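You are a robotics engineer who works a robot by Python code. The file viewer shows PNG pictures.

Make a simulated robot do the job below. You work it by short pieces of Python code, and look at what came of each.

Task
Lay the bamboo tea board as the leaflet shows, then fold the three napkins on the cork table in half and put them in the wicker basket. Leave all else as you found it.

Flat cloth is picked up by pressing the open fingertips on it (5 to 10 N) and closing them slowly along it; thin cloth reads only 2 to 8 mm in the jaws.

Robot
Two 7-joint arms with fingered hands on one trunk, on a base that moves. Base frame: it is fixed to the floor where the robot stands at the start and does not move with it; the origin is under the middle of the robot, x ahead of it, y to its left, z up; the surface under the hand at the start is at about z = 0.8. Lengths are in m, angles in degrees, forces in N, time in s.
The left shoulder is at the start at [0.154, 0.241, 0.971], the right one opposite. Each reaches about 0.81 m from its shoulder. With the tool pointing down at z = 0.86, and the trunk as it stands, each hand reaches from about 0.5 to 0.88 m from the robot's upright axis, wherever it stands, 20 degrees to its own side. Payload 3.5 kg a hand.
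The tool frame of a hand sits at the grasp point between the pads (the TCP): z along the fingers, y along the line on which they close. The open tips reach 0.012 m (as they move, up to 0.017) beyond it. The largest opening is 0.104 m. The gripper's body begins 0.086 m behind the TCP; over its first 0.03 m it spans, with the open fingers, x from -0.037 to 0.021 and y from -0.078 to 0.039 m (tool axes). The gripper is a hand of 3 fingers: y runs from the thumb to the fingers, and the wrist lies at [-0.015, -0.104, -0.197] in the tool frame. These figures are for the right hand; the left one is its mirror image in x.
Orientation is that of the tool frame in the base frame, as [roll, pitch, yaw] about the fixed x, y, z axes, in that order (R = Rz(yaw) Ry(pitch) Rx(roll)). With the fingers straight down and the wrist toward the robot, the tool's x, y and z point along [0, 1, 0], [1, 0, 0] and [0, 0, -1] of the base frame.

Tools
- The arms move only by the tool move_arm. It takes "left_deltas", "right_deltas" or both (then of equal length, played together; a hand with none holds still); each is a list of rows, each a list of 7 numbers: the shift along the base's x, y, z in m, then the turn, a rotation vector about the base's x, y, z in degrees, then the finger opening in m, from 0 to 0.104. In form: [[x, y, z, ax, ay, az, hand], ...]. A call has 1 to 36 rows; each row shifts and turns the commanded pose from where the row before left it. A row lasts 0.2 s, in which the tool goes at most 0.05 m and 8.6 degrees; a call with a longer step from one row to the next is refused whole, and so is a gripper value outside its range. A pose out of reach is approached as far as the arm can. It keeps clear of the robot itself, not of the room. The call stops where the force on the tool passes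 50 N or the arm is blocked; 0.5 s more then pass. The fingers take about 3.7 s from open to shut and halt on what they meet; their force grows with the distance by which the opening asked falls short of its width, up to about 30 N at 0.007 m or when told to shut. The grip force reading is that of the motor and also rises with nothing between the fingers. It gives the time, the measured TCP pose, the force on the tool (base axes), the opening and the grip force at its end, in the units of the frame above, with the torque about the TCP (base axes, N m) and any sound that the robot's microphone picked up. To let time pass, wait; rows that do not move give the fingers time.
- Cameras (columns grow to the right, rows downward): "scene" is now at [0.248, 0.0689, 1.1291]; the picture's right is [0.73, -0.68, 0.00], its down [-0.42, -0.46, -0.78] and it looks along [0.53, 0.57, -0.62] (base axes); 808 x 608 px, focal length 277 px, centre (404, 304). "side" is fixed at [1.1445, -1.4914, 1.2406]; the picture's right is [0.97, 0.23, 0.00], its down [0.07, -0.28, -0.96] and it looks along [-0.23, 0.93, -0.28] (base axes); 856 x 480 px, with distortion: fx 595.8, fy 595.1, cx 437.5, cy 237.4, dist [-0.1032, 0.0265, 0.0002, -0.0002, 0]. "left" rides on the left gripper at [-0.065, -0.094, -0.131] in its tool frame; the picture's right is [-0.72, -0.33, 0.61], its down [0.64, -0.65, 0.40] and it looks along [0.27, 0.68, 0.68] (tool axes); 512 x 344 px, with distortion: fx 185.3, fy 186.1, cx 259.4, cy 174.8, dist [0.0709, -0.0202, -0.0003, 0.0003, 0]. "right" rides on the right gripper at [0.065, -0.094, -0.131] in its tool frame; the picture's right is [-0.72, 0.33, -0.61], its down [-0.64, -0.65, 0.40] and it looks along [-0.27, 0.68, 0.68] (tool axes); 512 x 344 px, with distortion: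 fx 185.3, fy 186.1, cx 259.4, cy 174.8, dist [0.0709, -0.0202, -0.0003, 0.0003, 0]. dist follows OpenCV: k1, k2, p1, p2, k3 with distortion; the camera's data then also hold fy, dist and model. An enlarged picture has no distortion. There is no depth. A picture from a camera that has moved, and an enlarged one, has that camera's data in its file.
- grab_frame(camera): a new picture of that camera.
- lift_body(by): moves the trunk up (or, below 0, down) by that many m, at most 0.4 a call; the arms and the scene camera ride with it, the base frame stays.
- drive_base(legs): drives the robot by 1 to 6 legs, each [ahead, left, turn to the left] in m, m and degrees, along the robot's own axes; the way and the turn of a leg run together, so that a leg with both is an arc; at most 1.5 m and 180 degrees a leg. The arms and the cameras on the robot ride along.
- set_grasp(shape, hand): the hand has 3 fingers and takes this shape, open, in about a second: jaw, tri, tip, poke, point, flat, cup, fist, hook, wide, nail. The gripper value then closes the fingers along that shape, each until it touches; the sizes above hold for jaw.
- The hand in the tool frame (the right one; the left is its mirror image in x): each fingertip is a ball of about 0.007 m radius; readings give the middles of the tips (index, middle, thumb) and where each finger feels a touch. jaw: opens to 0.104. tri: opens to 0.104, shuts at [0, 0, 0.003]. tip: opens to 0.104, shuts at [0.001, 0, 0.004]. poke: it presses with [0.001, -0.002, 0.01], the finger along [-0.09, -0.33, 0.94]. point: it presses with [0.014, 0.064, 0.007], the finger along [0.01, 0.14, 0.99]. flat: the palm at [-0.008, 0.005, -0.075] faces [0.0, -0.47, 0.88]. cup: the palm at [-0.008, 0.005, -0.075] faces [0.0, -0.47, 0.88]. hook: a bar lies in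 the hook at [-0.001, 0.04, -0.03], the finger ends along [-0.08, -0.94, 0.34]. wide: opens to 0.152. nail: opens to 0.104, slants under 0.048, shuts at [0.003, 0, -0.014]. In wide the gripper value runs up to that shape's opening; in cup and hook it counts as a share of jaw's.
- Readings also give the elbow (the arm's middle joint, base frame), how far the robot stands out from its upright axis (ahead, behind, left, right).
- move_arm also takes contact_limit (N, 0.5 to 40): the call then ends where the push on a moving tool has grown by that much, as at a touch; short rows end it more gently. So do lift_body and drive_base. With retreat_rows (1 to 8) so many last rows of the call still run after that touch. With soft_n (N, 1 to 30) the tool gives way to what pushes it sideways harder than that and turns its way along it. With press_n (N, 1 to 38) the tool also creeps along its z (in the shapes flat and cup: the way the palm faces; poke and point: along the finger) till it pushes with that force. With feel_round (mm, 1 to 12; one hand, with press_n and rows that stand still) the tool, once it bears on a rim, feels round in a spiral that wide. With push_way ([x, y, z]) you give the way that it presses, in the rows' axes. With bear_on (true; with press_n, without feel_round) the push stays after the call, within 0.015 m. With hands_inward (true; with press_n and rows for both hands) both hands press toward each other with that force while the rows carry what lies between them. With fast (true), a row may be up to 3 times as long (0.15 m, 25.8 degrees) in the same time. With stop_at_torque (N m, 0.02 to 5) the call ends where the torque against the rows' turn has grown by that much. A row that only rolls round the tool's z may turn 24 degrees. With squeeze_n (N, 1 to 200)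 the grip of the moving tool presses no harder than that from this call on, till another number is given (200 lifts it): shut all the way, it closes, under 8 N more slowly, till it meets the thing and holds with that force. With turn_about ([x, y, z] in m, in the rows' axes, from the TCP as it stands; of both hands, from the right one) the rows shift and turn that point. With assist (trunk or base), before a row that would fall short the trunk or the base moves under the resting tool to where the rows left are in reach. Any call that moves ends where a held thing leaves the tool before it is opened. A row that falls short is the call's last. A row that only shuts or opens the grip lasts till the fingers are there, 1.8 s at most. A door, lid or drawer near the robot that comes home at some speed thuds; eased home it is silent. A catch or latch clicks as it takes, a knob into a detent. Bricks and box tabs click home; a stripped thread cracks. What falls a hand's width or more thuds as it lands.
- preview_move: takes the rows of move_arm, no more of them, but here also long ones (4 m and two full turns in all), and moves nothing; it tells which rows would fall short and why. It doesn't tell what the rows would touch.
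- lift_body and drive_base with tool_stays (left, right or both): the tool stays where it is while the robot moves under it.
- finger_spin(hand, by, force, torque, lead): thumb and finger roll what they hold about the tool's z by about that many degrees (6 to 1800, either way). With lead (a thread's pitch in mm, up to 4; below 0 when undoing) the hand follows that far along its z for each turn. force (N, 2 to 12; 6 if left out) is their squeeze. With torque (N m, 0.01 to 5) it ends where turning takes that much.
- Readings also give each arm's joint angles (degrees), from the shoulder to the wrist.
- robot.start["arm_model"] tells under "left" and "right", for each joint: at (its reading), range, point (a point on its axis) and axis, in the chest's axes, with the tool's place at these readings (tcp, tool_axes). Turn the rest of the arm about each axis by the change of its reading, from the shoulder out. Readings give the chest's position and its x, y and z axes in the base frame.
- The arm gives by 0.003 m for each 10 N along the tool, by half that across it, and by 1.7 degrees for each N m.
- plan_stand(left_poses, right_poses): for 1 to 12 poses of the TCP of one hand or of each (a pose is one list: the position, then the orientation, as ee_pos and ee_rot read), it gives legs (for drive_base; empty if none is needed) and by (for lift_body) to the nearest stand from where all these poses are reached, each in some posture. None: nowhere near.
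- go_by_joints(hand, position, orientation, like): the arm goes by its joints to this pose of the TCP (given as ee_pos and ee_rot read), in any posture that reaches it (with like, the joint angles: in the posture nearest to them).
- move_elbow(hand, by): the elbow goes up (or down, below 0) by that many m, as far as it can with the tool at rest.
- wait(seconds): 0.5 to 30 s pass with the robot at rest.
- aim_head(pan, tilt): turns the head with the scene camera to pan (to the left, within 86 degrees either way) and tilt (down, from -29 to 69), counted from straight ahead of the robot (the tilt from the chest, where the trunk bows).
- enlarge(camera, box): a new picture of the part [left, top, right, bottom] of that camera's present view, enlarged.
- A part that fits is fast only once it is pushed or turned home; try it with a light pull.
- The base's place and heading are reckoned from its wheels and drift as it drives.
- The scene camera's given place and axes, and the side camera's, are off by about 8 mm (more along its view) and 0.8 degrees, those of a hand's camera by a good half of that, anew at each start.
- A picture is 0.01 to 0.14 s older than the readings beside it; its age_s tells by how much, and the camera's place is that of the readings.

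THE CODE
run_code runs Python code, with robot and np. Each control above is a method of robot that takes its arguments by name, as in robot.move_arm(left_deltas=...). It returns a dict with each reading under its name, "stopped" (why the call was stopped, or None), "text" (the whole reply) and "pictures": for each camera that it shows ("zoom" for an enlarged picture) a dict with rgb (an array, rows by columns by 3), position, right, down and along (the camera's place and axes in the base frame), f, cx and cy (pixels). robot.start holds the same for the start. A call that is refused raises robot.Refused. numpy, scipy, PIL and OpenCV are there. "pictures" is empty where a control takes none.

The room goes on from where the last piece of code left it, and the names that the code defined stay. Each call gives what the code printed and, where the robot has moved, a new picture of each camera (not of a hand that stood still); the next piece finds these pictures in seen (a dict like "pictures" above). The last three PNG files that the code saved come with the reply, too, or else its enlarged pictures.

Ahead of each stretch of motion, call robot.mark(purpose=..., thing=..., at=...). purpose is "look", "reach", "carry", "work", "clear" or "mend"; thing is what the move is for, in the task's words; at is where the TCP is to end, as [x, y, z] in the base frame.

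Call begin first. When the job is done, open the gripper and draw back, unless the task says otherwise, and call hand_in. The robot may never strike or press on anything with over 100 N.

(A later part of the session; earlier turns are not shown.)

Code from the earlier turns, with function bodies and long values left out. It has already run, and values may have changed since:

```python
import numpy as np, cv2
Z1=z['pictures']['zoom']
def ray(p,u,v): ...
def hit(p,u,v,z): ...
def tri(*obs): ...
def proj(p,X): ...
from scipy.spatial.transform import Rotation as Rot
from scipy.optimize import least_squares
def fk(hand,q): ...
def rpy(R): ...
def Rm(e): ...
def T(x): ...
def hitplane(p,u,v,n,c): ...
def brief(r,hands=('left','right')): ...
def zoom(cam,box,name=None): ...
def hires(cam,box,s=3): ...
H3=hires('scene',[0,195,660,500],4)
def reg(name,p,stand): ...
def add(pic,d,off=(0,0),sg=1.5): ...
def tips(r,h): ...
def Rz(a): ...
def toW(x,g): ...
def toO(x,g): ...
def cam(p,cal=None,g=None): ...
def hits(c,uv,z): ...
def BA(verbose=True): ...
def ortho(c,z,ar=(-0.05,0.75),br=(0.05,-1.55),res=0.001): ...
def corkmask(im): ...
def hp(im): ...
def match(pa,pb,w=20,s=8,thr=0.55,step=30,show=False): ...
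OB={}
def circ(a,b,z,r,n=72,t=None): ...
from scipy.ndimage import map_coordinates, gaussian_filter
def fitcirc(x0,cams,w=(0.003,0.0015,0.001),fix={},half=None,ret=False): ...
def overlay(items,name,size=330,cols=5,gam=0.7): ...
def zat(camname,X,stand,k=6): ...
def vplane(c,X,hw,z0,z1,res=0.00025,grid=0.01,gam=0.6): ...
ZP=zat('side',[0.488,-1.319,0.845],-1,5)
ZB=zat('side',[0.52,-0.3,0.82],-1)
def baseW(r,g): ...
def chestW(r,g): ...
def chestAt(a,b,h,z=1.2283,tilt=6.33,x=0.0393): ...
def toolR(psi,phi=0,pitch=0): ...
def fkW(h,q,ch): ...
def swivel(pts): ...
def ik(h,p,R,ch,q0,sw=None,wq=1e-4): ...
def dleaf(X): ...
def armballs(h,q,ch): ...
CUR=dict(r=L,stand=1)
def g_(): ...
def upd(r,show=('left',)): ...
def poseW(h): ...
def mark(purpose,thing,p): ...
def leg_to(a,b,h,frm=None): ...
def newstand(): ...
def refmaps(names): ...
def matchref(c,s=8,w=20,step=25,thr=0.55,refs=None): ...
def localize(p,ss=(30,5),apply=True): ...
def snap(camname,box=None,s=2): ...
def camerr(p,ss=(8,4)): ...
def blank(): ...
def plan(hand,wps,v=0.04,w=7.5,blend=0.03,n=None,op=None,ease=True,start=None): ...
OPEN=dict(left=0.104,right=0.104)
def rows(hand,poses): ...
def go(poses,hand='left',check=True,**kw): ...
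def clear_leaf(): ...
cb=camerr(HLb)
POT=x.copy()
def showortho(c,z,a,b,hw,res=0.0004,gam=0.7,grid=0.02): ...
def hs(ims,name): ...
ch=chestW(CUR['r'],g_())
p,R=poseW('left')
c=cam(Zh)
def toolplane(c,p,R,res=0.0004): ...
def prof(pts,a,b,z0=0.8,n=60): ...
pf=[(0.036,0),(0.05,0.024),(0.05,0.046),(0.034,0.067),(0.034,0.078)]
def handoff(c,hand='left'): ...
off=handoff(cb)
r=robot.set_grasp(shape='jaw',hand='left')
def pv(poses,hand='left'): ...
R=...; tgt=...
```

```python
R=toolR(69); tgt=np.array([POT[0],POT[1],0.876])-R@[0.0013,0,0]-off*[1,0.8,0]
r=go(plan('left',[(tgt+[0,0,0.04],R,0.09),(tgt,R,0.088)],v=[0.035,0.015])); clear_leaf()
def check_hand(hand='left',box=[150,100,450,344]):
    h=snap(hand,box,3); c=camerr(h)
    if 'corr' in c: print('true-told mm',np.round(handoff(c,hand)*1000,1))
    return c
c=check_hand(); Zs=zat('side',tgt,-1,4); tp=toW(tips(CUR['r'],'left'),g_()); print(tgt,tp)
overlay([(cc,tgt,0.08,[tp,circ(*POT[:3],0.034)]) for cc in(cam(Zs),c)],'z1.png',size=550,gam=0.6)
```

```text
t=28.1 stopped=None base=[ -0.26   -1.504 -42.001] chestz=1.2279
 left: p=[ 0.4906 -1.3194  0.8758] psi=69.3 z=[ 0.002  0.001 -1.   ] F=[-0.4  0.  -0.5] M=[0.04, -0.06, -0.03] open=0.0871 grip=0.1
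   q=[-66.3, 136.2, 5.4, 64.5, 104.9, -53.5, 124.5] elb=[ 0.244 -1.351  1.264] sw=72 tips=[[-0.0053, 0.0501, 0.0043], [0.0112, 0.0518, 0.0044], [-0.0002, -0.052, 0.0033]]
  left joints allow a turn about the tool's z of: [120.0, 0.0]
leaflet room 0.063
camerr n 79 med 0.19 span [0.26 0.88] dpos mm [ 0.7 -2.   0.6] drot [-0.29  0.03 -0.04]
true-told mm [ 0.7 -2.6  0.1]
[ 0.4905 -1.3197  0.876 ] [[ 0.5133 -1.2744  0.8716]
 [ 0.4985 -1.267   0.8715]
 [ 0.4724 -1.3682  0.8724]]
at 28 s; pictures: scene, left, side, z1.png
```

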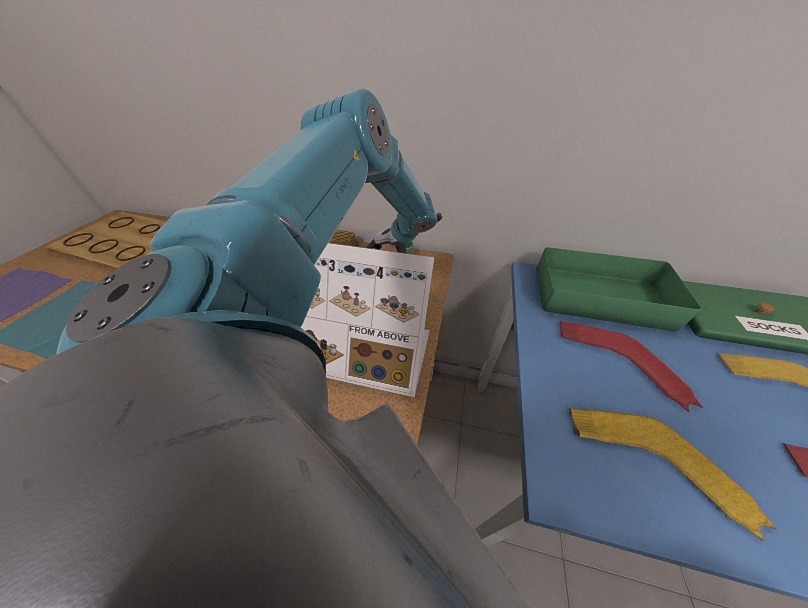

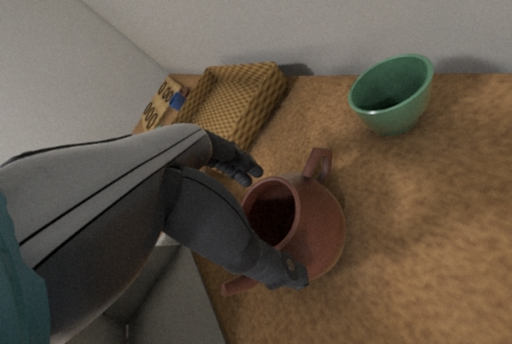

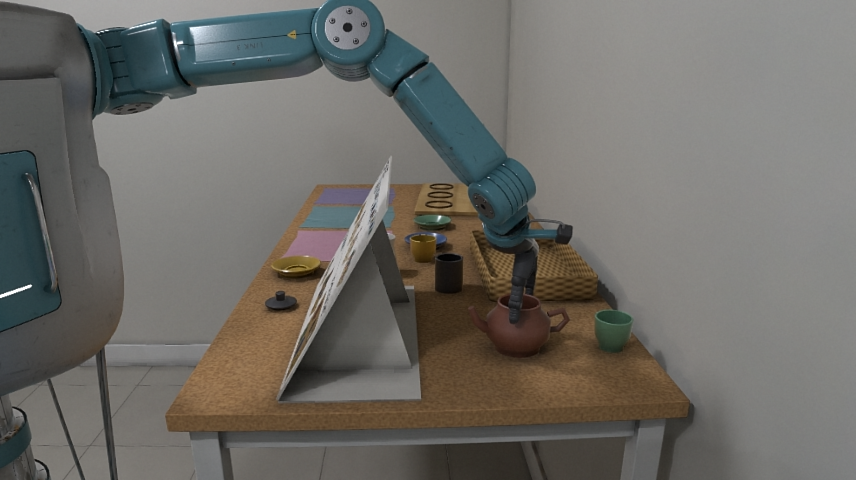

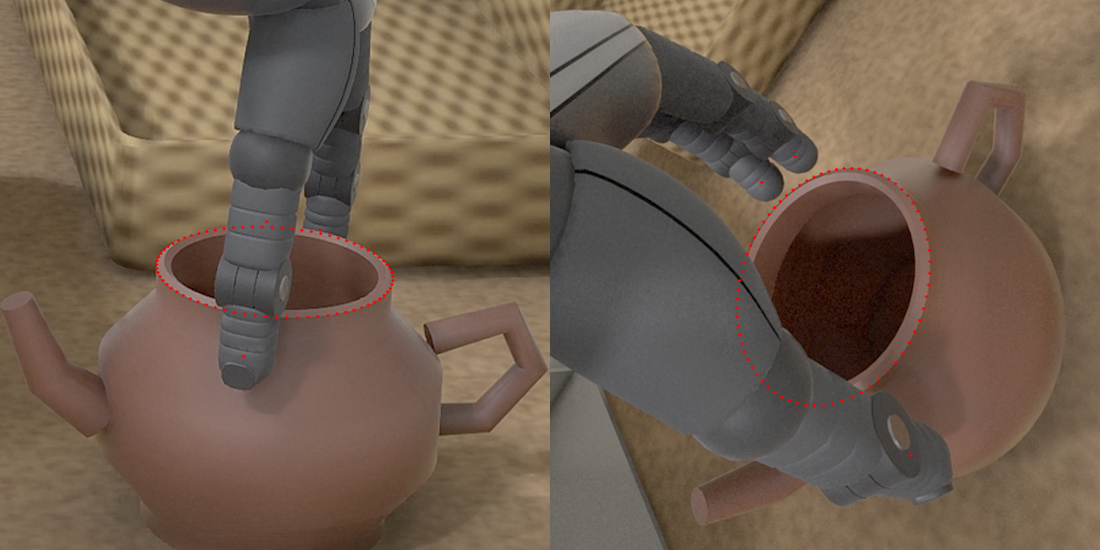

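```python
def grip(op,hand='left',n=3,**kw):
    r=robot.move_arm(**{hand+'_deltas':[[0,0,0,0,0,0,op]]*n},**kw); OPEN[hand]=op; return upd(r,(hand,))
r=grip(0.055,squeeze_n=20)
assert 0.06<r['left_opening']<0.074
mark('carry','teapot',[0.587,-0.176,0.892])
p,R=poseW('left'); GP=dict(p=p.copy(),R=R.copy())
r=go(plan('left',[(p+[0,0,0.06],R)],v=0.02,blend=0.02))
def inhand(z,r0,cams,w=(0.003,0.0015,0.001),c0=(0.0013,0),hand='left',half='far'):
    p,R=poseW(hand); x0=p+R@[c0[0],c0[1],0]; x0[2]=p[2]+z
    return fitcirc([*x0,r0],cams,w=w,half=half,ret=True)
c=check_hand(); p,R=poseW('left'); Zs=zat('side',p-[0,0,0.03],-1,4); X=p+(POT[:3]-GP['p'])
overlay([(cc,p-[0,0,0.02],0.085,prof(pf,X[0],X[1],X[2]-0.078)) for cc in(cam(Zs),c)],'z1.png',size=550,gam=0.6)
```

```text
t=29.4 stopped=None base=[ -0.26   -1.504 -42.001] chestz=1.2279
 left: p=[ 0.4908 -1.3194  0.8758] psi=69.3 z=[ 0.003  0.004 -1.   ] F=[-0.2 -0.  -0.1] M=[0.12, -0.06, -0.04] open=0.0605 grip=20.3
   q=[-66.4, 136.3, 5.4, 64.5, 104.8, -53.6, 124.6] elb=[ 0.244 -1.351  1.264] sw=72 tips=[[-0.0053, 0.0377, 0.004], [0.012, 0.0365, 0.0037], [-0.0003, -0.0378, 0.0022]]
  left_touch: [[-0.0057, 0.0327, 0.0041], [0.0086, 0.0328, 0.0051], [-0.0002, -0.0343, 0.0028]] | left joints allow a turn about the tool's z of: [120.0, 0.0]
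t=31.1 stopped=None base=[ -0.26   -1.504 -42.001] chestz=1.2279
 left: p=[ 0.4906 -1.3192  0.9358] psi=69.3 z=[ 0.001  0.003 -1.   ] F=[ 0.   0.1 -3.6] M=[0.06, -0.01, -0.02] open=0.0591 grip=16.3
   q=[-53.8, 134.8, 2.2, 70.6, 103.2, -58.9, 122.5] elb=[ 0.235 -1.333  1.307] sw=67 tips=[[-0.0053, 0.0377, 0.004], [0.012, 0.0365, 0.0037], [-0.0001, -0.0391, 0.0025]]
  left_touch: [[-0.0063, 0.0319, 0.0038], [0.0096, 0.0319, 0.0049], [-0.0005, -0.0342, 0.0026]] | left joints allow a turn about the tool's z of: [140.0, -20.0]
camerr n 74 med 0.15 span [0.3  0.77] dpos mm [ 1.4 -2.2  0.1] drot [-0.19  0.13 -0.01]
true-told mm [ 1.1 -2.6 -0.2]
at 31 s; pictures: scene, left, side, z1.png
```

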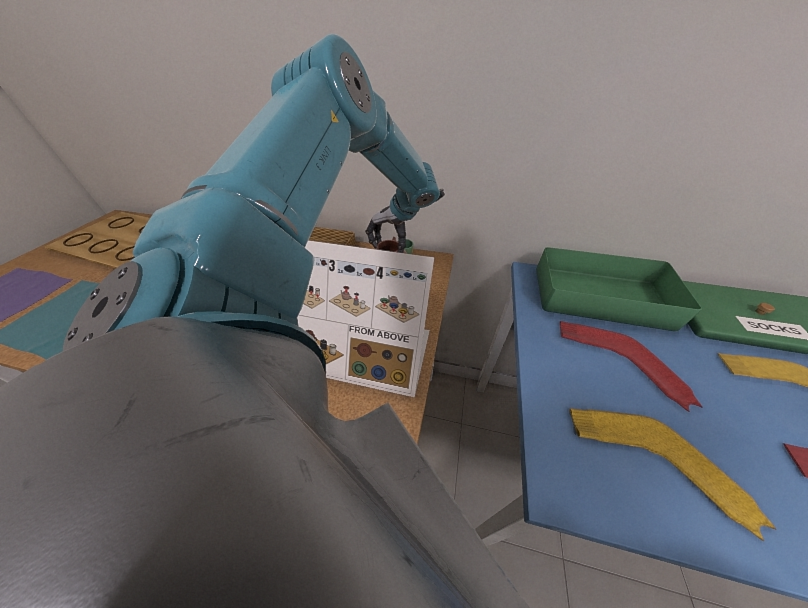

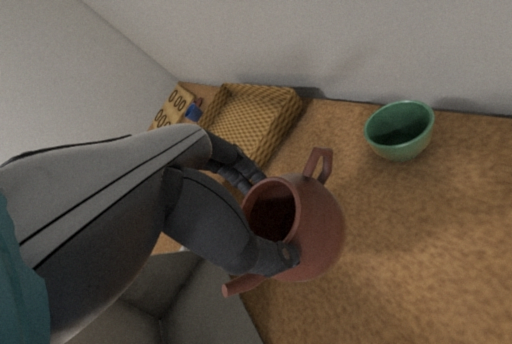

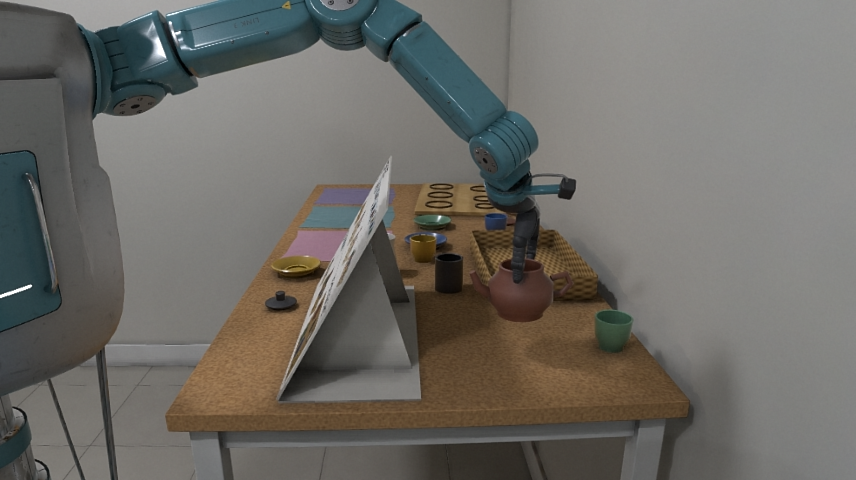

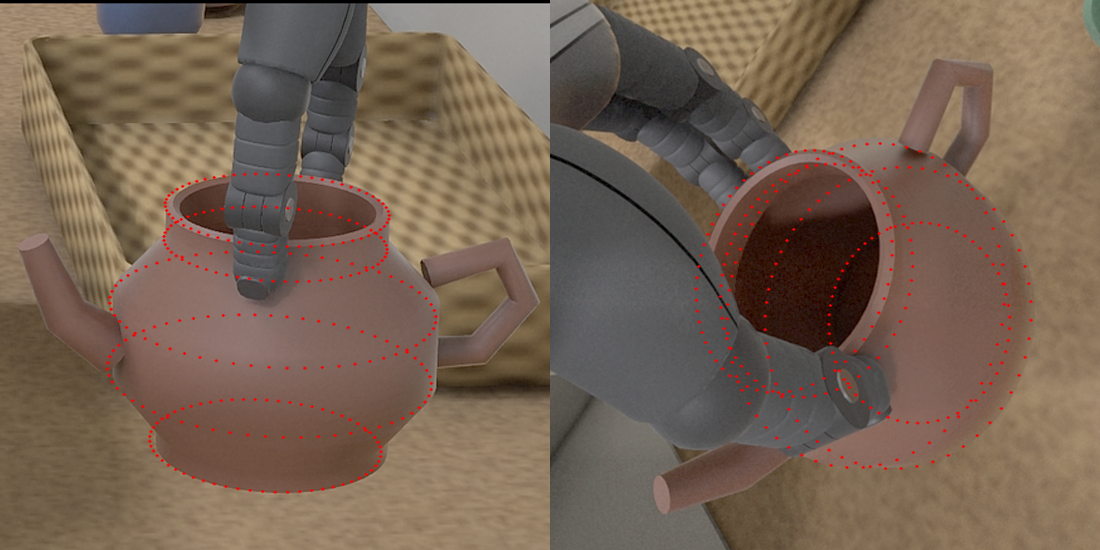

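```python
def sim(poses,q,ch,hand='left',every=0,leaf=True):
    q=np.array(q,float); mx=0; room=9; eb=-9; ez=9
    for i,(p,R,o) in enumerate(poses):
        q,e,pts=ik(hand,p,R,ch,q); mx=max(mx,e); X,rr=armballs(hand,q,ch); room=min(room,(dleaf(X)-rr).min()); eb=max(eb,(X[:,1]+rr).max()); ez=min(ez,pts[3][2])
        if every and i%every==0: print('   ',np.round(p,2),np.round(q),round(swivel(pts)),np.round(pts[3],2))
    print('sim end q',np.round(q),'sw',round(swivel(pts)),'err',round(mx,4),'leaf',round(room,3),'max b',round(eb,3),'min elbow z',round(ez,3)); return q
ch=chestW(CUR['r'],g_()); q0=CUR['r']['left_joint angles']; OPEN['left']=0.0
chB=chestAt(-0.215,-0.42,-42); dB=np.array([-0.215+0.26,-0.42+1.504,0])
for W in ([0.26,-1.45,1.19],[0.20,-1.38,1.19],[0.18,-1.50,1.19]):
    ps=plan('left',[([0.46,-1.33,1.17],toolR(30)),(W,toolR(-28))],blend=0.05); print(W,len(ps)); q=sim(ps,q0,ch)
    st=(np.array(W)+dB,toolR(-28),0)
    ps2=plan('left',[(st[0]*[1,1,0]+[0.05,0.02,1.0],None),([0.56,-0.19,0.95],None),([0.587,-0.176,0.892],None)],start=st,blend=0.05); sim(ps2,q,chB)
    ps2=plan('left',[([0.57,-0.185,0.97],None),([0.587,-0.176,0.892],None)],start=st,blend=0.05); sim(ps2,q,chB)
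ps=plan('left',[([0.49,-1.32,1.0],toolR(50)),([0.47,-1.32,1.05],toolR(-28))],blend=0.05); q=sim(ps,q0,ch)
st=(ps[-1][0]+dB,toolR(-28),0); ps2=plan('left',[([0.57,-0.185,0.97],None),([0.587,-0.176,0.892],None)],start=st,blend=0.05); sim(ps2,q,chB)
blank()
```

```text
[0.26, -1.45, 1.19] 17
sim end q [ 35. 132. -12. 133. 104. -54.  49.] sw 26 err 0.0 leaf 0.103 max b -1.086 min elbow z 1.311
sim end q [ 38.  77. -43.  46. 107. -42. -32.] sw 5 err 0.0 leaf 0.672 max b -0.0 min elbow z 1.162
sim end q [ 40.  77. -46.  46. 109. -41. -32.] sw 7 err 0.0 leaf 0.684 max b 0.01 min elbow z 1.164
[0.2, -1.38, 1.19] 17
sim end q [ 63. 141. -30. 143. 114. -57.  36.] sw 14 err 0.0 leaf 0.103 max b -1.039 min elbow z 1.311
sim end q [ 59.  79. -76.  46. 123. -37. -35.] sw 18 err 0.0093 leaf 0.743 max b 0.053 min elbow z 1.181
sim end q [ 50.  79. -62.  46. 117. -38. -34.] sw 13 err 0.0 leaf 0.751 max b 0.043 min elbow z 1.174
[0.18, -1.5, 1.19] 18
sim end q [ 29. 138.   7. 144. 108. -54.  69.] sw 39 err 0.0001 leaf 0.103 max b -1.115 min elbow z 1.31
sim end q [-66. 105.  23.  51. 164. -26. -52.] sw 49 err 0.0178 leaf 0.612 max b 0.03 min elbow z 1.163
sim end q [ 41.  77. -46.  46. 109. -41. -32.] sw 7 err 0.0015 leaf 0.638 max b 0.008 min elbow z 1.165
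sim end q [ 20. 110. -33.  89. 109. -36.   3.] sw 27 err 0.0 leaf 0.102 max b -1.091 min elbow z 1.309
sim end q [ 32.  74. -30.  46. 100. -44. -31.] sw -2 err 0.0 leaf 0.788 max b -0.011 min elbow z 1.151
at 31 s; pictures: z0.png
```

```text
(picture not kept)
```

```python
ps=plan('left',[([0.49,-1.32,1.0],toolR(50)),([0.47,-1.32,1.05],toolR(-28.3))],blend=0.05,w=6.5,op=0.0)
r=go(ps,squeeze_n=20); clear_leaf(); print(r['stands out'])
```

```text
t=35.1 stopped=None base=[ -0.26   -1.504 -42.001] chestz=1.229
 left: p=[ 0.4714 -1.3206  1.0492] psi=-28.3 z=[-0.005 -0.005 -1.   ] F=[-0.1  0.9 -2.6] M=[-0.11, -0.03, -0.06] open=0.0574 grip=19.6
   q=[19.3, 109.5, -31.8, 88.5, 109.4, -36.5, 2.2] elb=[ 0.14  -1.146  1.317] sw=26 tips=[[-0.0062, 0.0351, 0.0043], [0.0107, 0.036, 0.0029], [-0.0009, -0.0392, 0.0028]]
  left_touch: [[-0.0054, 0.0318, 0.0036], [0.0079, 0.0317, 0.0056], [-0.0015, -0.0342, 0.0028]] | left joints allow a turn about the tool's z of: [70.0, -150.0]
leaflet room 0.107
[0.54, 0.24, 0.66, 0.54]
at 35 s; pictures: scene, left, side
```

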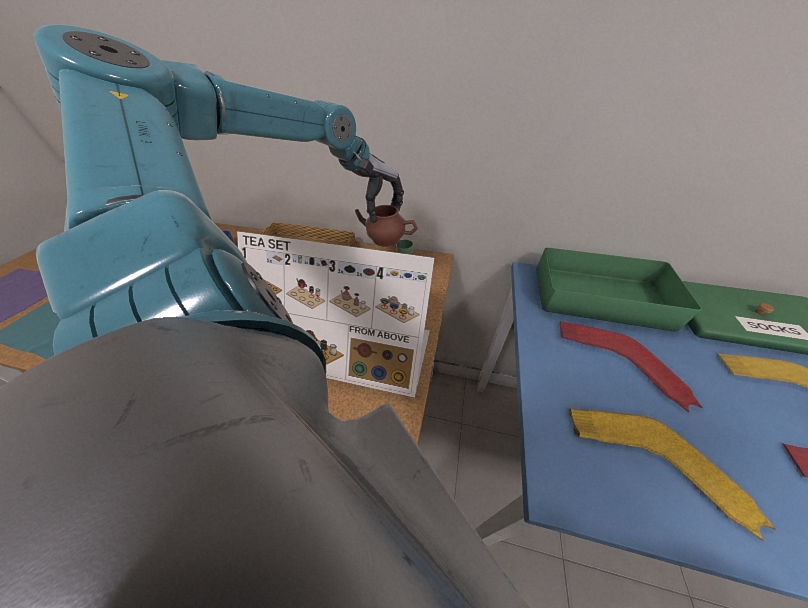

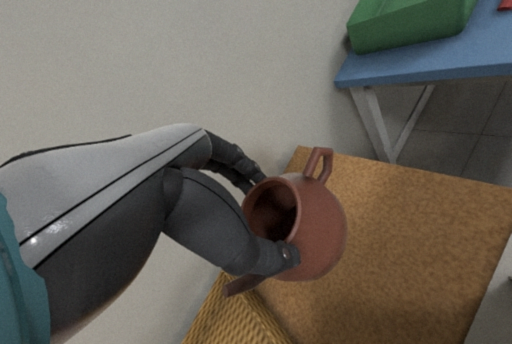

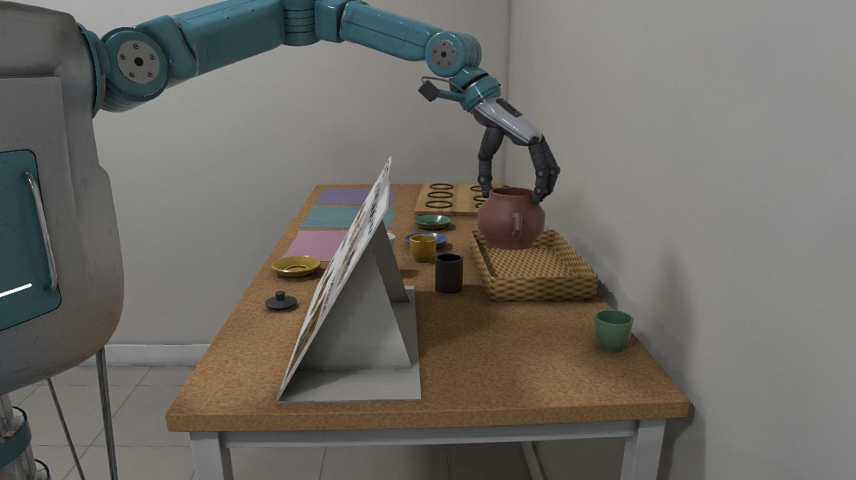

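```python
def drive(a,b,h,box=[0,150,808,608]):
    lg=leg_to(a,b,h); r=robot.drive_base(legs=[lg]); newstand(); CUR['r']=r
    print(lg,r['stopped']); H=snap('scene',box,2); localize(H); blank(); return H
HB=drive(-0.215,-0.43,-42); upd(CUR['r'])
```

```text
[-0.6847, 0.828, 0.0] None
localize n 172 inl 161 med 0.2 span [0.475 1.275] base [ -0.212   -0.4293 -41.2963] change [0.0029 0.0052 0.5046]
t=40.7 stopped=None base=[ -0.212  -0.429 -41.296] chestz=1.229
 left: p=[ 0.5187 -0.2453  1.0497] psi=-27.7 z=[-0.005 -0.005 -1.   ] F=[-0.4  0.1 -3.5] M=[-0.06, -0.11, 0.0] open=0.0577 grip=20.1
   q=[19.5, 109.8, -32.2, 88.8, 109.4, -36.3, 2.5] elb=[ 0.186 -0.074  1.318] sw=26 tips=[[-0.0062, 0.0351, 0.0043], [0.0107, 0.036, 0.0029], [-0.0009, -0.0392, 0.0028]]
  left_touch: [[-0.0056, 0.0322, 0.003], [0.008, 0.0318, 0.0045], [-0.0019, -0.0338, 0.0025]]
at 41 s; pictures: scene, right, left, side, z0.png
```

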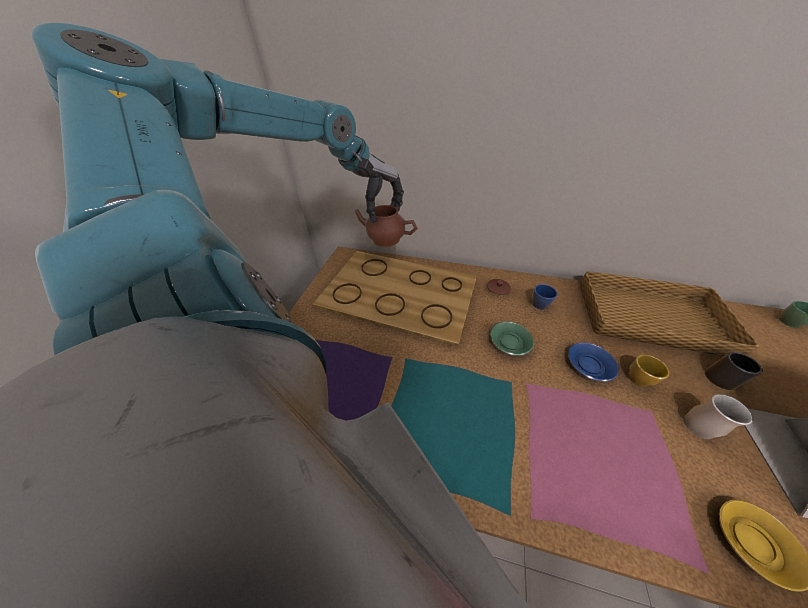

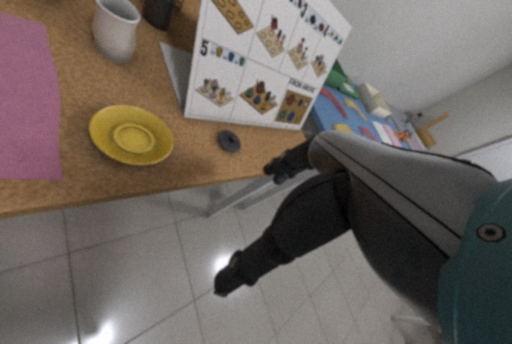

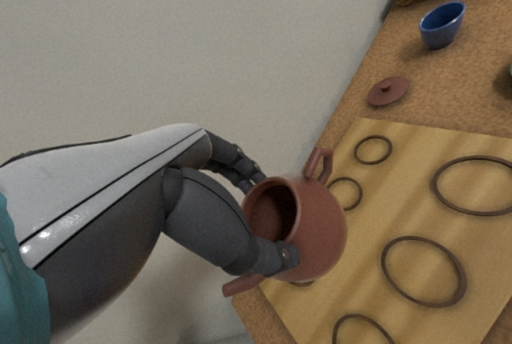

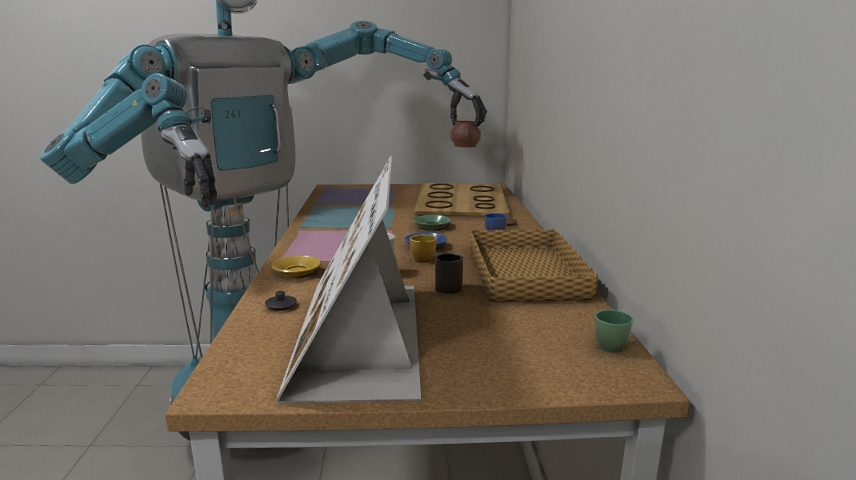

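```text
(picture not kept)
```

```python
def fitmodel(x0,model,cams,w=(0.002,0.001,0.0007),prior=None,masks=None):
    """model(x,t)-> list of (points, side); side 'far','near','all' or 'sides'. t are angles counted from the view's direction"""
    x=np.array(x0,float); t=np.linspace(-np.pi,np.pi,120,endpoint=False)
    for wi in w:
        data=[]
        for ci,c in enumerate(cams):
            ctr=model(x,t)[0][0].mean(0); dv=ctr-c['position']; t0=np.arctan2(dv[1],dv[0]); sc=c['f']/(dv@c['along'])
            for mi,(X,side) in enumerate(model(x,t+t0)):
                uv=proj(c,X); tg=np.roll(uv,-1,0)-np.roll(uv,1,0); nr=np.stack([tg[:,1],-tg[:,0]],1); nr/=np.linalg.norm(nr,axis=1)[:,None]
                k=max(wi*sc,1.3); s=np.arange(-k-1,k+1.01,0.25); pts=uv[:,None]+nr[:,None]*s[None,:,None]-0.5; Hh,Ww=c['rgb'].shape[:2]
                pr=np.stack([map_coordinates(c['rgb'][...,j],[pts[...,1],pts[...,0]],order=1,output=np.float32,mode='nearest') for j in range(3)],2)
                g=np.linalg.norm(gaussian_filter(np.sqrt(pr+5),(0.7,3,0),order=(0,1,0),mode='nearest'),axis=2); g[:,:4]=0; g[:,-4:]=0
                j=g.argmax(1); ok=(j>4)&(j<len(s)-5)&(uv[:,0]>3)&(uv[:,1]>3)&(uv[:,0]<Ww-3)&(uv[:,1]<Hh-3)
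                ok&={'far':np.cos(t)>0.05,'near':np.cos(t)<-0.05,'all':t<9}[side]
                if ok.sum()>3: ok&=g.max(1)>0.3*np.percentile(g.max(1)[ok],70)
                data.append((c,mi,(t+t0)[ok],(uv+nr*s[j][:,None])[ok],nr[ok],sc))
        def res(p): return np.concatenate([((proj(c,model(p,tt)[mi][0])-e)*n).sum(1)/sc*1000 for c,mi,tt,e,n,sc in data if len(tt)]+[(p-np.array(x0))/(np.array(prior) if prior is not None else 1.)])
        s=least_squares(res,x,loss='cauchy',f_scale=0.3,x_scale=0.001); x=s.x
    return x,round(float(np.median(np.abs(s.fun))),2)
def ringm(x,t):
    a,b,zb,zt,ro,ri=x; return [(circ(a,b,zt,ro,t=t),'far'),(circ(a,b,zb,ro,t=t),'near'),(circ(a,b,zb,ri,t=t),'far'),(circ(a,b,zt,ri,t=t),'near')]
HB6=snap('scene',[310,195,570,365],6); cB=cam(HB6); cH=check_hand(box=[230,0,512,344])
RING={}; items=[]
for k,ro in dict(r1=.045,r2=.0365,r3=.0335,f1=.045,f2=.045,f3=.045).items():
    x,e=fitmodel([OB[k][0],OB[k][1],0.816,0.822,ro,ro-0.004],ringm,[cB,cam(ZB)]+([cam(H3)] if k!='r1' else []),w=(0.0015,0.001,0.0007)); RING[k]=x; print(k,x,e)
    items.append((cB,x[:3],0.06,[m[0][::4] for m in ringm(x,np.linspace(0,6.28,120))]))
for k in('f2','f3','r3'): items.append((cH,RING[k][:3],0.09,[m[0][::4] for m in ringm(RING[k],np.linspace(0,6.28,120))]))
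p,R=poseW('left'); X=p+R@GP['R'].T@(POT[:3]-GP['p']); Zs=zat('side',p-[0,0,0.03],-1,6)
items+=[(cc,p-[0,0,0.03],0.075,prof(pf,X[0],X[1],X[2]-0.078,40)) for cc in(cB,cam(Zs),cH)]
overlay(items,'z1.png',size=360,cols=4); print(X)
```

```text
camerr n 110 med 0.13 span [0.22 0.77] dpos mm [-0.5 -0.6  0.4] drot [ 0.1  -0.08  0.07]
true-told mm [-0.4 -0.3  0.6]
r1 [ 0.5872 -0.1761  0.8145  0.8213  0.0448  0.0428] 0.23
r2 [ 0.569  -0.3307  0.816   0.8211  0.0356  0.0319] 0.2
r3 [ 0.5636 -0.4288  0.8159  0.8206  0.0325  0.0277] 0.2
f1 [ 0.4517 -0.1345  0.816   0.8206  0.0451  0.0405] 0.2
f2 [ 0.4367 -0.272   0.8146  0.8209  0.0446  0.0421] 0.21
f3 [ 0.4248 -0.4037  0.8161  0.8214  0.0447  0.0411] 0.24
[ 0.5172 -0.2443  1.0518]
at 41 s; pictures: z1.png
```

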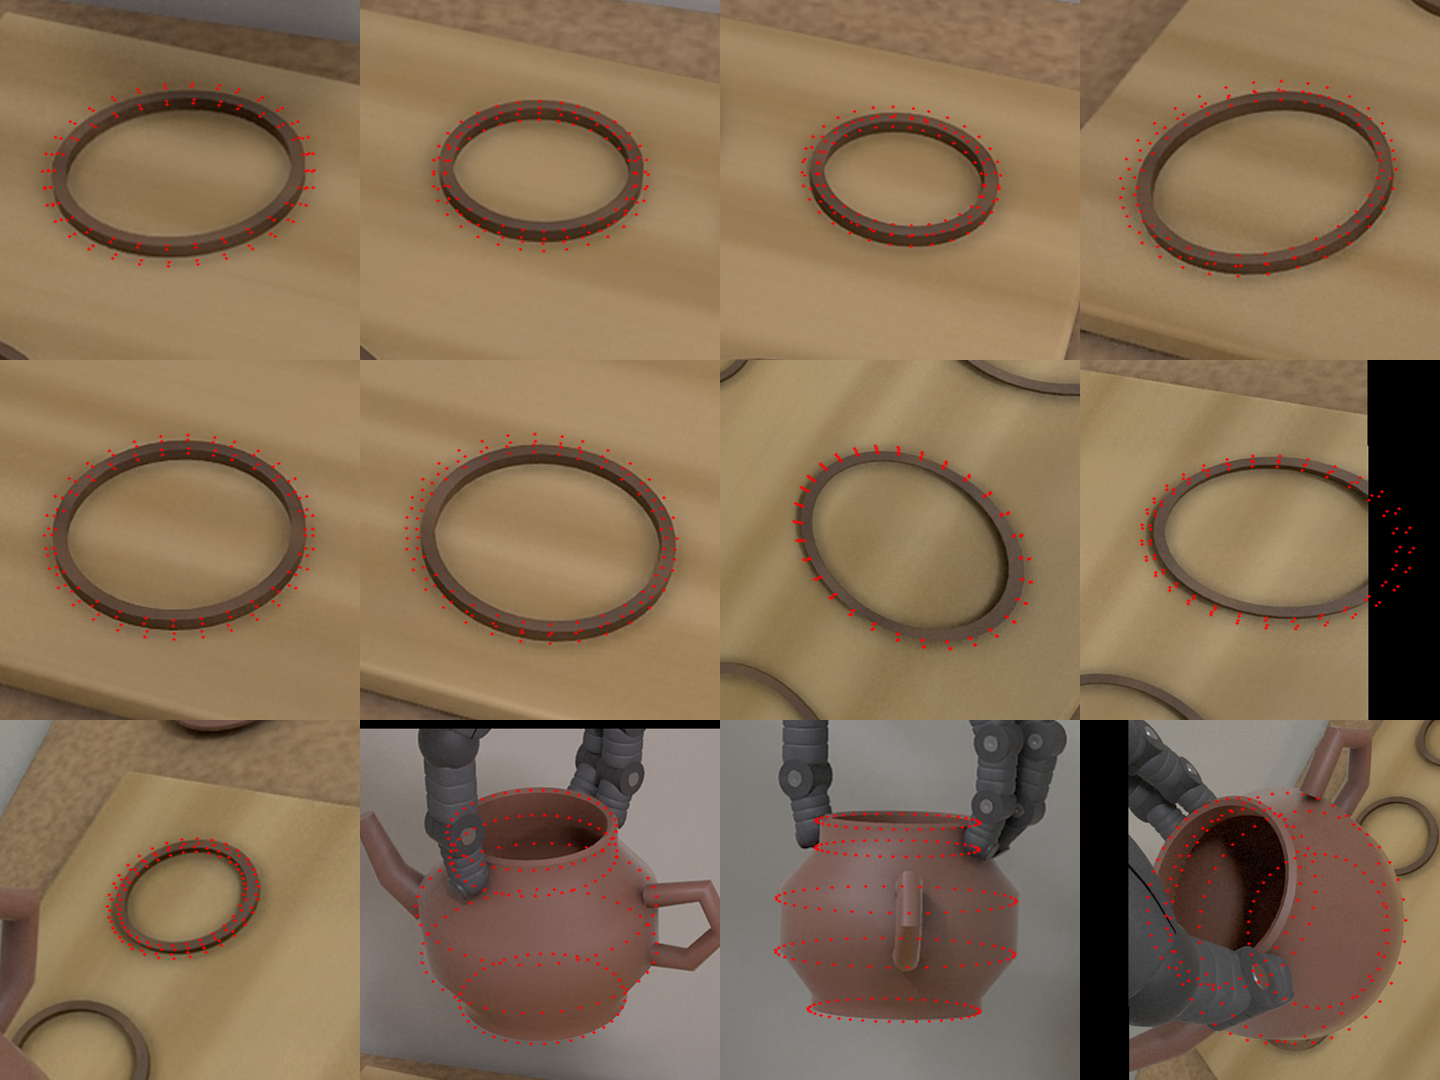

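```python
items=[]
for k,ro in dict(r1=.042,r2=.034,r3=.031,f1=.042,f2=.042,f3=.042).items():
    cs=[cB,cam(ZB)]+([cam(H3)] if k!='r1' else [])
    x,e=fitmodel([OB[k][0],OB[k][1],0.816,0.821,ro,ro-0.004],ringm,cs,w=(0.002,0.0015,0.001,0.0007)); RING[k]=x; print(k,x,e)
    items.append((cB,x[:3],0.06,[m[0][::4] for m in ringm(x,np.linspace(0,6.28,120))]))
for k in('f2','f3','r3'): items.append((cH,RING[k][:3],0.09,[m[0][::4] for m in ringm(RING[k],np.linspace(0,6.28,120))]))
def circ3(c,Rm_,z,r,t):
    return np.array(c)+np.stack([r*np.cos(t),r*np.sin(t),np.full(len(t),z)],1)@Rm_.T
def potm(x,t):
    Rr=Rot.from_rotvec([x[3],x[4],0]).as_matrix(); return [(circ3(x[:3],Rr,0,0.0355,t),'near'),(circ3(x[:3],Rr,0.078,0.0297,t),'all'),(circ3(x[:3],Rr,0.078,0.0337,t),'far')]
x,e=fitmodel([X[0]+0.001,X[1],X[2]-0.078,0,0],potm,[cB,cam(Zs),cH],w=(0.002,0.001,0.0007),prior=[1,1,1,0.02,0.02]); print('pot foot',x,e, 'in tool',R.T@(x[:3]-p)); PF=R.T@(x[:3]-p)
items+=[(cc,p-[0,0,0.03],0.075,[m[0] for m in potm(x,np.linspace(0,6.28,40))]) for cc in(cB,cam(Zs),cH)]
overlay(items,'z1.png',size=360,cols=4)
```

```text
r1 [ 0.5867 -0.1763  0.8161  0.8207  0.042   0.0372] 0.06
r2 [ 0.5715 -0.3305  0.8161  0.8209  0.0339  0.0294] 0.05
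r3 [ 0.5618 -0.4299  0.8161  0.8209  0.0309  0.0264] 0.06
f1 [ 0.4498 -0.1378  0.8161  0.8208  0.042   0.0373] 0.04
f2 [ 0.4367 -0.272   0.8161  0.8208  0.0419  0.0373] 0.03
f3 [ 0.4235 -0.4064  0.8161  0.8209  0.0419  0.0373] 0.04
pot foot [ 0.5166 -0.2451  0.9751 -0.0026  0.0149] 0.19 in tool [-0.0003 -0.0018  0.0746]
at 41 s; pictures: z1.png
```

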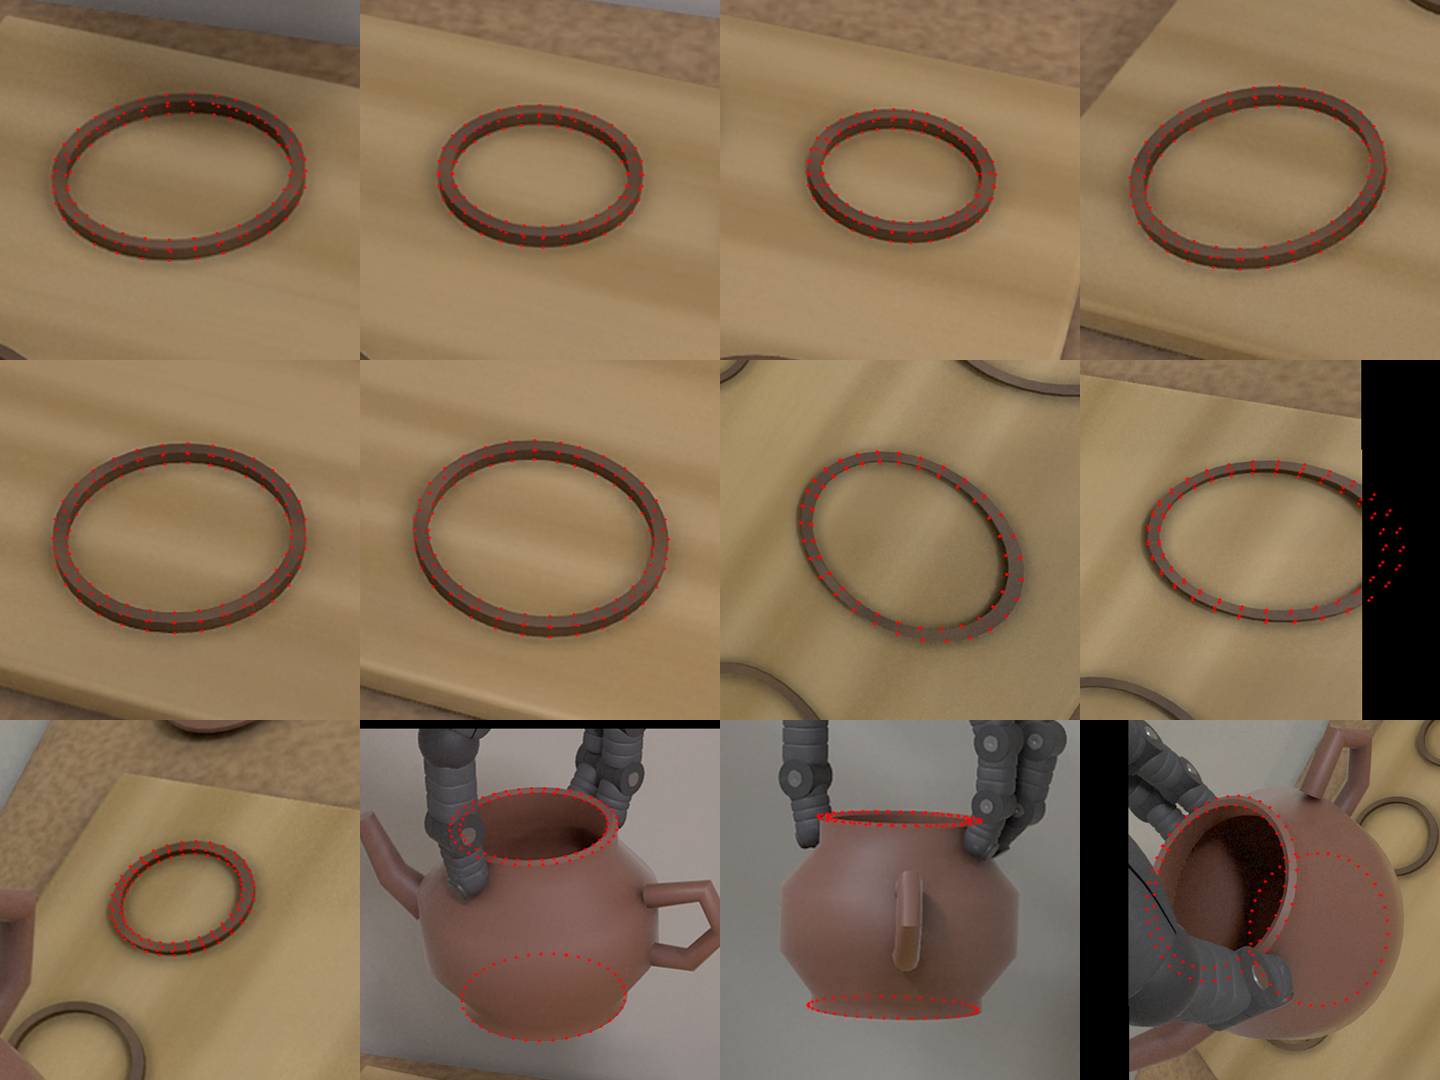

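```python
def fitrev(x0,circles,walls,cams,w=(0.002,0.001,0.0007),prior=(1,1,1,0.02,0.02),show=None,hw=0.07,extra=[]):
    """body of revolution: x=(foot a,b,z, tilt about a, tilt about b); circles (r,z,side); walls (r0,z0,r1,z1) by their outline"""
    x=np.array(x0,float); t=np.linspace(-np.pi,np.pi,120,endpoint=False); u=np.linspace(0.1,0.9,20)
    def curves(x,c):
        Rr=Rot.from_rotvec([x[3],x[4],0]).as_matrix(); o=Rr.T@(c['position']-x[:3]); t0=np.arctan2(-o[1],-o[0]); D=np.hypot(o[0],o[1]); out=[]
        for r_,z,side in circles: out.append((circ3(x[:3],Rr,z,r_,t+t0),{'far':np.cos(t)>0.05,'near':np.cos(t)<-0.05,'all':t<9}[side]))
        for r0,z0,r1,z1 in walls:
            rr=r0+(r1-r0)*u; zz=z0+(z1-z0)*u; k=(r1-r0)/(z1-z0); cs=(rr+k*(o[2]-zz))/D
            for sg in(1,-1):
                th_=t0+np.pi+sg*np.arccos(np.clip(cs,-1,1)); out.append((x[:3]+np.stack([rr*np.cos(th_),rr*np.sin(th_),zz],1)@Rr.T,np.abs(cs)<0.9))
        return out
    for wi in w:
        data=[]
        for c in cams:
            sc=c['f']/((x[:3]-c['position'])@c['along']); dd=[]
            for X,ok in curves(x,c):
                uv=proj(c,X); tg=np.gradient(uv,axis=0); nr=np.stack([tg[:,1],-tg[:,0]],1); nr/=np.linalg.norm(nr,axis=1)[:,None]+1e-9
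                k=max(wi*sc,1.3); s=np.arange(-k-1,k+1.01,0.25); pts=uv[:,None]+nr[:,None]*s[None,:,None]-0.5; Hh,Ww=c['rgb'].shape[:2]
                pr=np.stack([map_coordinates(c['rgb'][...,j],[pts[...,1],pts[...,0]],order=1,output=np.float32,mode='nearest') for j in range(3)],2)
                g=np.linalg.norm(gaussian_filter(np.sqrt(pr+5),(0.7,3,0),order=(0,1,0),mode='nearest'),axis=2); g[:,:4]=0; g[:,-4:]=0
                j=g.argmax(1); ok=ok&(j>4)&(j<len(s)-5)&(uv[:,0]>3)&(uv[:,1]>3)&(uv[:,0]<Ww-3)&(uv[:,1]<Hh-3)
                if ok.sum()>3: ok&=g.max(1)>0.3*np.percentile(g.max(1)[ok],70)
                dd.append((ok,uv+nr*s[j][:,None],nr))
            data.append((c,sc,dd))
        def res(p): return np.concatenate([((proj(c,X)-e)*n).sum(1)[ok]/sc*1000 for c,sc,dd in data for (X,_),(ok,e,n) in zip(curves(p,c),dd)]+[(p-np.array(x0))/np.array(prior)])
        s=least_squares(res,x,loss='cauchy',f_scale=0.3,x_scale=0.001); x=s.x
    print('fit',np.round(x[:3],4),'tilt',np.round(np.degrees(x[3:]),1),'med',round(float(np.median(np.abs(s.fun))),2),'n',len(s.fun))
    if show: overlay([(c,x[:3]+[0,0,max(z for _,z,_ in circles)/2],hw,[X[ok][::3] for X,ok in curves(x,c)]+extra) for c in cams],show,size=420,gam=0.6)
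    return x
SH=dict(pot=([(0.036,0,'near'),(0.0297,0.078,'all')],[(0.05,0.024,0.05,0.046),(0.036,0,0.036,0.006),(0.05,0.047,0.034,0.067),(0.036,0.006,0.05,0.023)]))
R=toolR(-28.3); foot=np.r_[RING['r1'][:2],0.826]; tgt=foot-R@PF
ps=plan('left',[(tgt+[-0.01,-0.008,0.06],R),(tgt,R)],v=[0.03,0.018],op=0.0); sim(ps,CUR['r']['left_joint angles'],chestW(CUR['r'],g_()))
r=go(ps)
def views(X,hand='left',k=6,usehand=True):
    cs=[cam(zat('scene',X,CUR['stand'],k)),cam(zat('side',X,-1,k))]
    if usehand: cs.append(cam(snap(hand,[190,110,390,320],4)))
    return cs
p,R=poseW('left'); cs=views(foot+[0,0,0.03]); x=fitrev([*(p+R@PF),0,0.01],*SH['pot'],cs[:2],show='z1.png',extra=[circ(*RING['r1'][:2],0.821,0.0375,40)]); print('foot - ring mm',(x[:2]-RING['r1'][:2])*1000)
x2=fitrev([*(p+R@PF),0,0.01],*SH['pot'],cs)
```

```text
sim end q [ 31.  74. -26.  47.  98. -47. -31.] sw -5 err 0.0 leaf 0.78 max b -0.018 min elbow z 1.152
t=43.3 stopped=None base=[ -0.212  -0.429 -41.296] chestz=1.229
 left: p=[ 0.5887 -0.1761  0.8998] psi=-28.4 z=[ 0.002  0.001 -1.   ] F=[ 0.2 -0.1 -2.6] M=[0.01, 0.03, 0.0] open=0.0577 grip=19.9
   q=[29.8, 73.5, -23.3, 46.7, 96.7, -47.0, -31.4] elb=[ 0.228 -0.114  1.149] sw=-7 tips=[[-0.0062, 0.0351, 0.0043], [0.0107, 0.036, 0.0029], [-0.0009, -0.0392, 0.0028]]
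  left_touch: [[-0.0062, 0.0319, 0.0042], [0.0079, 0.0311, 0.0044], [-0.0007, -0.0332, 0.0027]] | left joints allow a turn about the tool's z of: [10.0, -110.0]
fit [ 0.5881 -0.1753  0.8247] tilt [-0.   0.3] med 0.12 n 404
foot - ring mm [1.3089 1.0138]
fit [ 0.5881 -0.1751  0.8247] tilt [0.1 0.1] med 0.15 n 606
at 43 s; pictures: scene, left, side, z1.png
```

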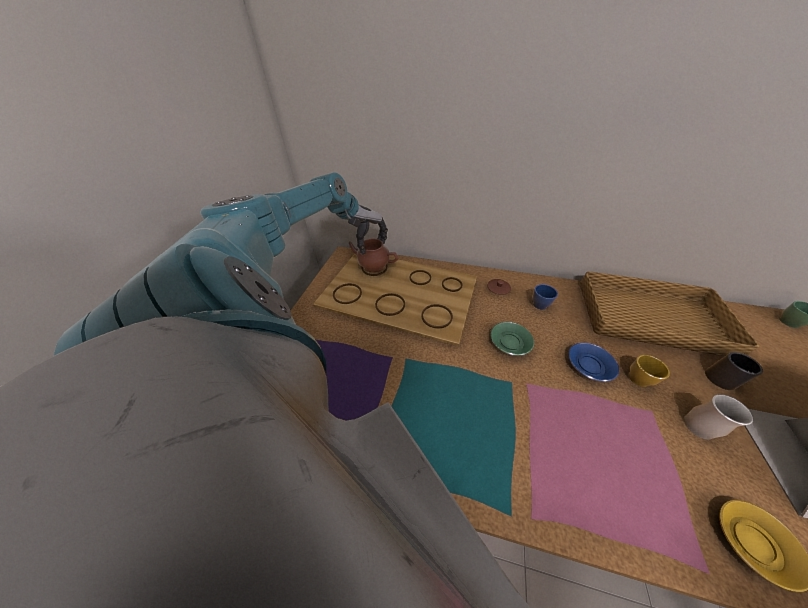

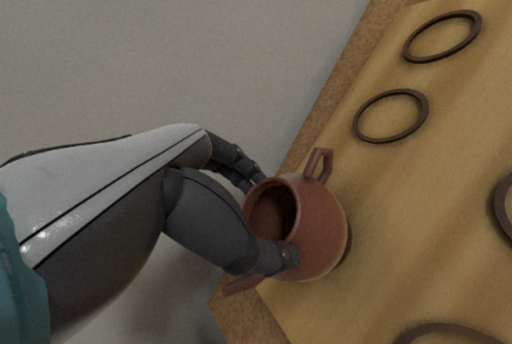

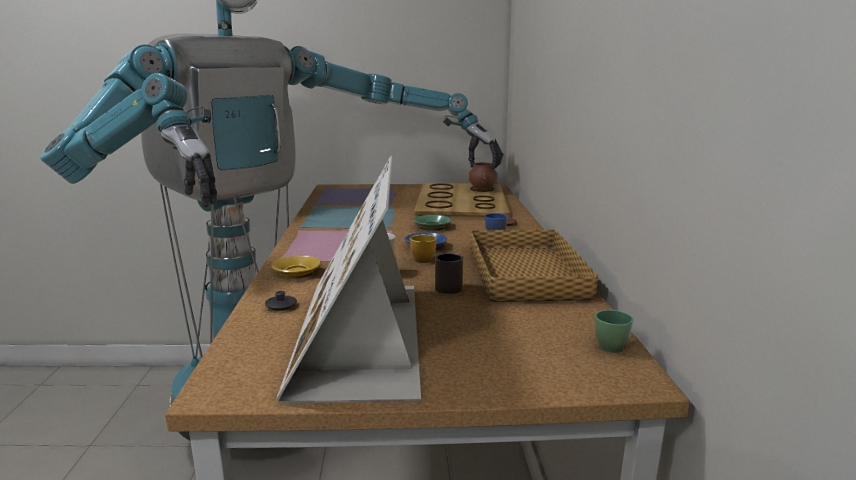

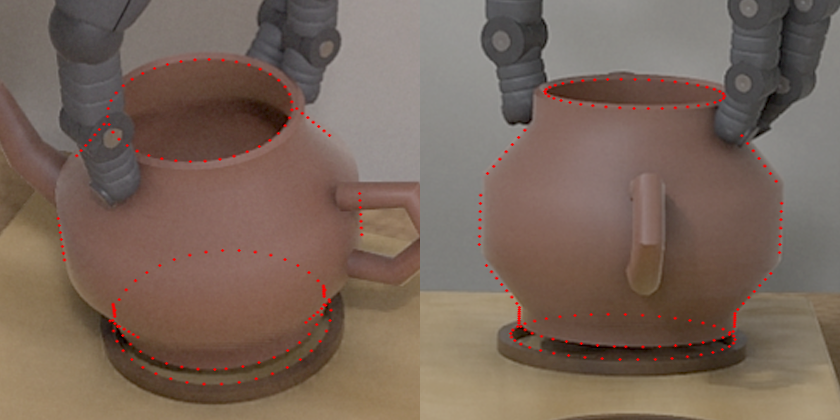

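```python
def nudge(ds,hand='left',op=None,**kw):
    Q=Rz(-g_()[2]); o=OPEN[hand] if op is None else op
    r=robot.move_arm(**{hand+'_deltas':[[*map(float,Q@np.array(d,float)),0,0,0,o] for d in ds]},**kw); OPEN[hand]=o; return upd(r,(hand,))
r=nudge([[-0.0013,-0.001,-0.001],[0,0,-0.002],[0,0,-0.0025],[0,0,-0.0025],[0,0,-0.0015]],contact_limit=6)
p,R=poseW('left'); cs=views(foot+[0,0,0.03],usehand=False); x=fitrev([*(p+R@PF),0,0.0],*SH['pot'],cs,show='z1.png',extra=[circ(*RING['r1'][:2],0.821,0.0375,40)]); print('foot - ring mm',(x[:2]-RING['r1'][:2])*1000)
```

```text
t=44.6 stopped=None base=[ -0.212  -0.429 -41.296] chestz=1.229
 left: p=[ 0.5877 -0.1772  0.8915] psi=-28.4 z=[ 0.004 -0.    -1.   ] F=[-0.1  0.7 -1.6] M=[-0.05, 0.0, -0.02] open=0.0577 grip=20.1
   q=[29.2, 72.7, -23.2, 46.3, 96.7, -46.1, -31.8] elb=[ 0.228 -0.115  1.145] sw=-7 tips=[[-0.0062, 0.0351, 0.0043], [0.0107, 0.036, 0.0029], [-0.0009, -0.0392, 0.0028]]
  left_touch: [[-0.0055, 0.0324, 0.004], [0.0075, 0.0332, 0.0054], [-0.0006, -0.0344, 0.0024]] | left joints allow a turn about the tool's z of: [10.0, -110.0]
fit [ 0.5875 -0.176   0.8162] tilt [ 0.1 -0. ] med 0.19 n 365
foot - ring mm [0.7384 0.3141]
at 45 s; pictures: scene, left, side, z1.png
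```

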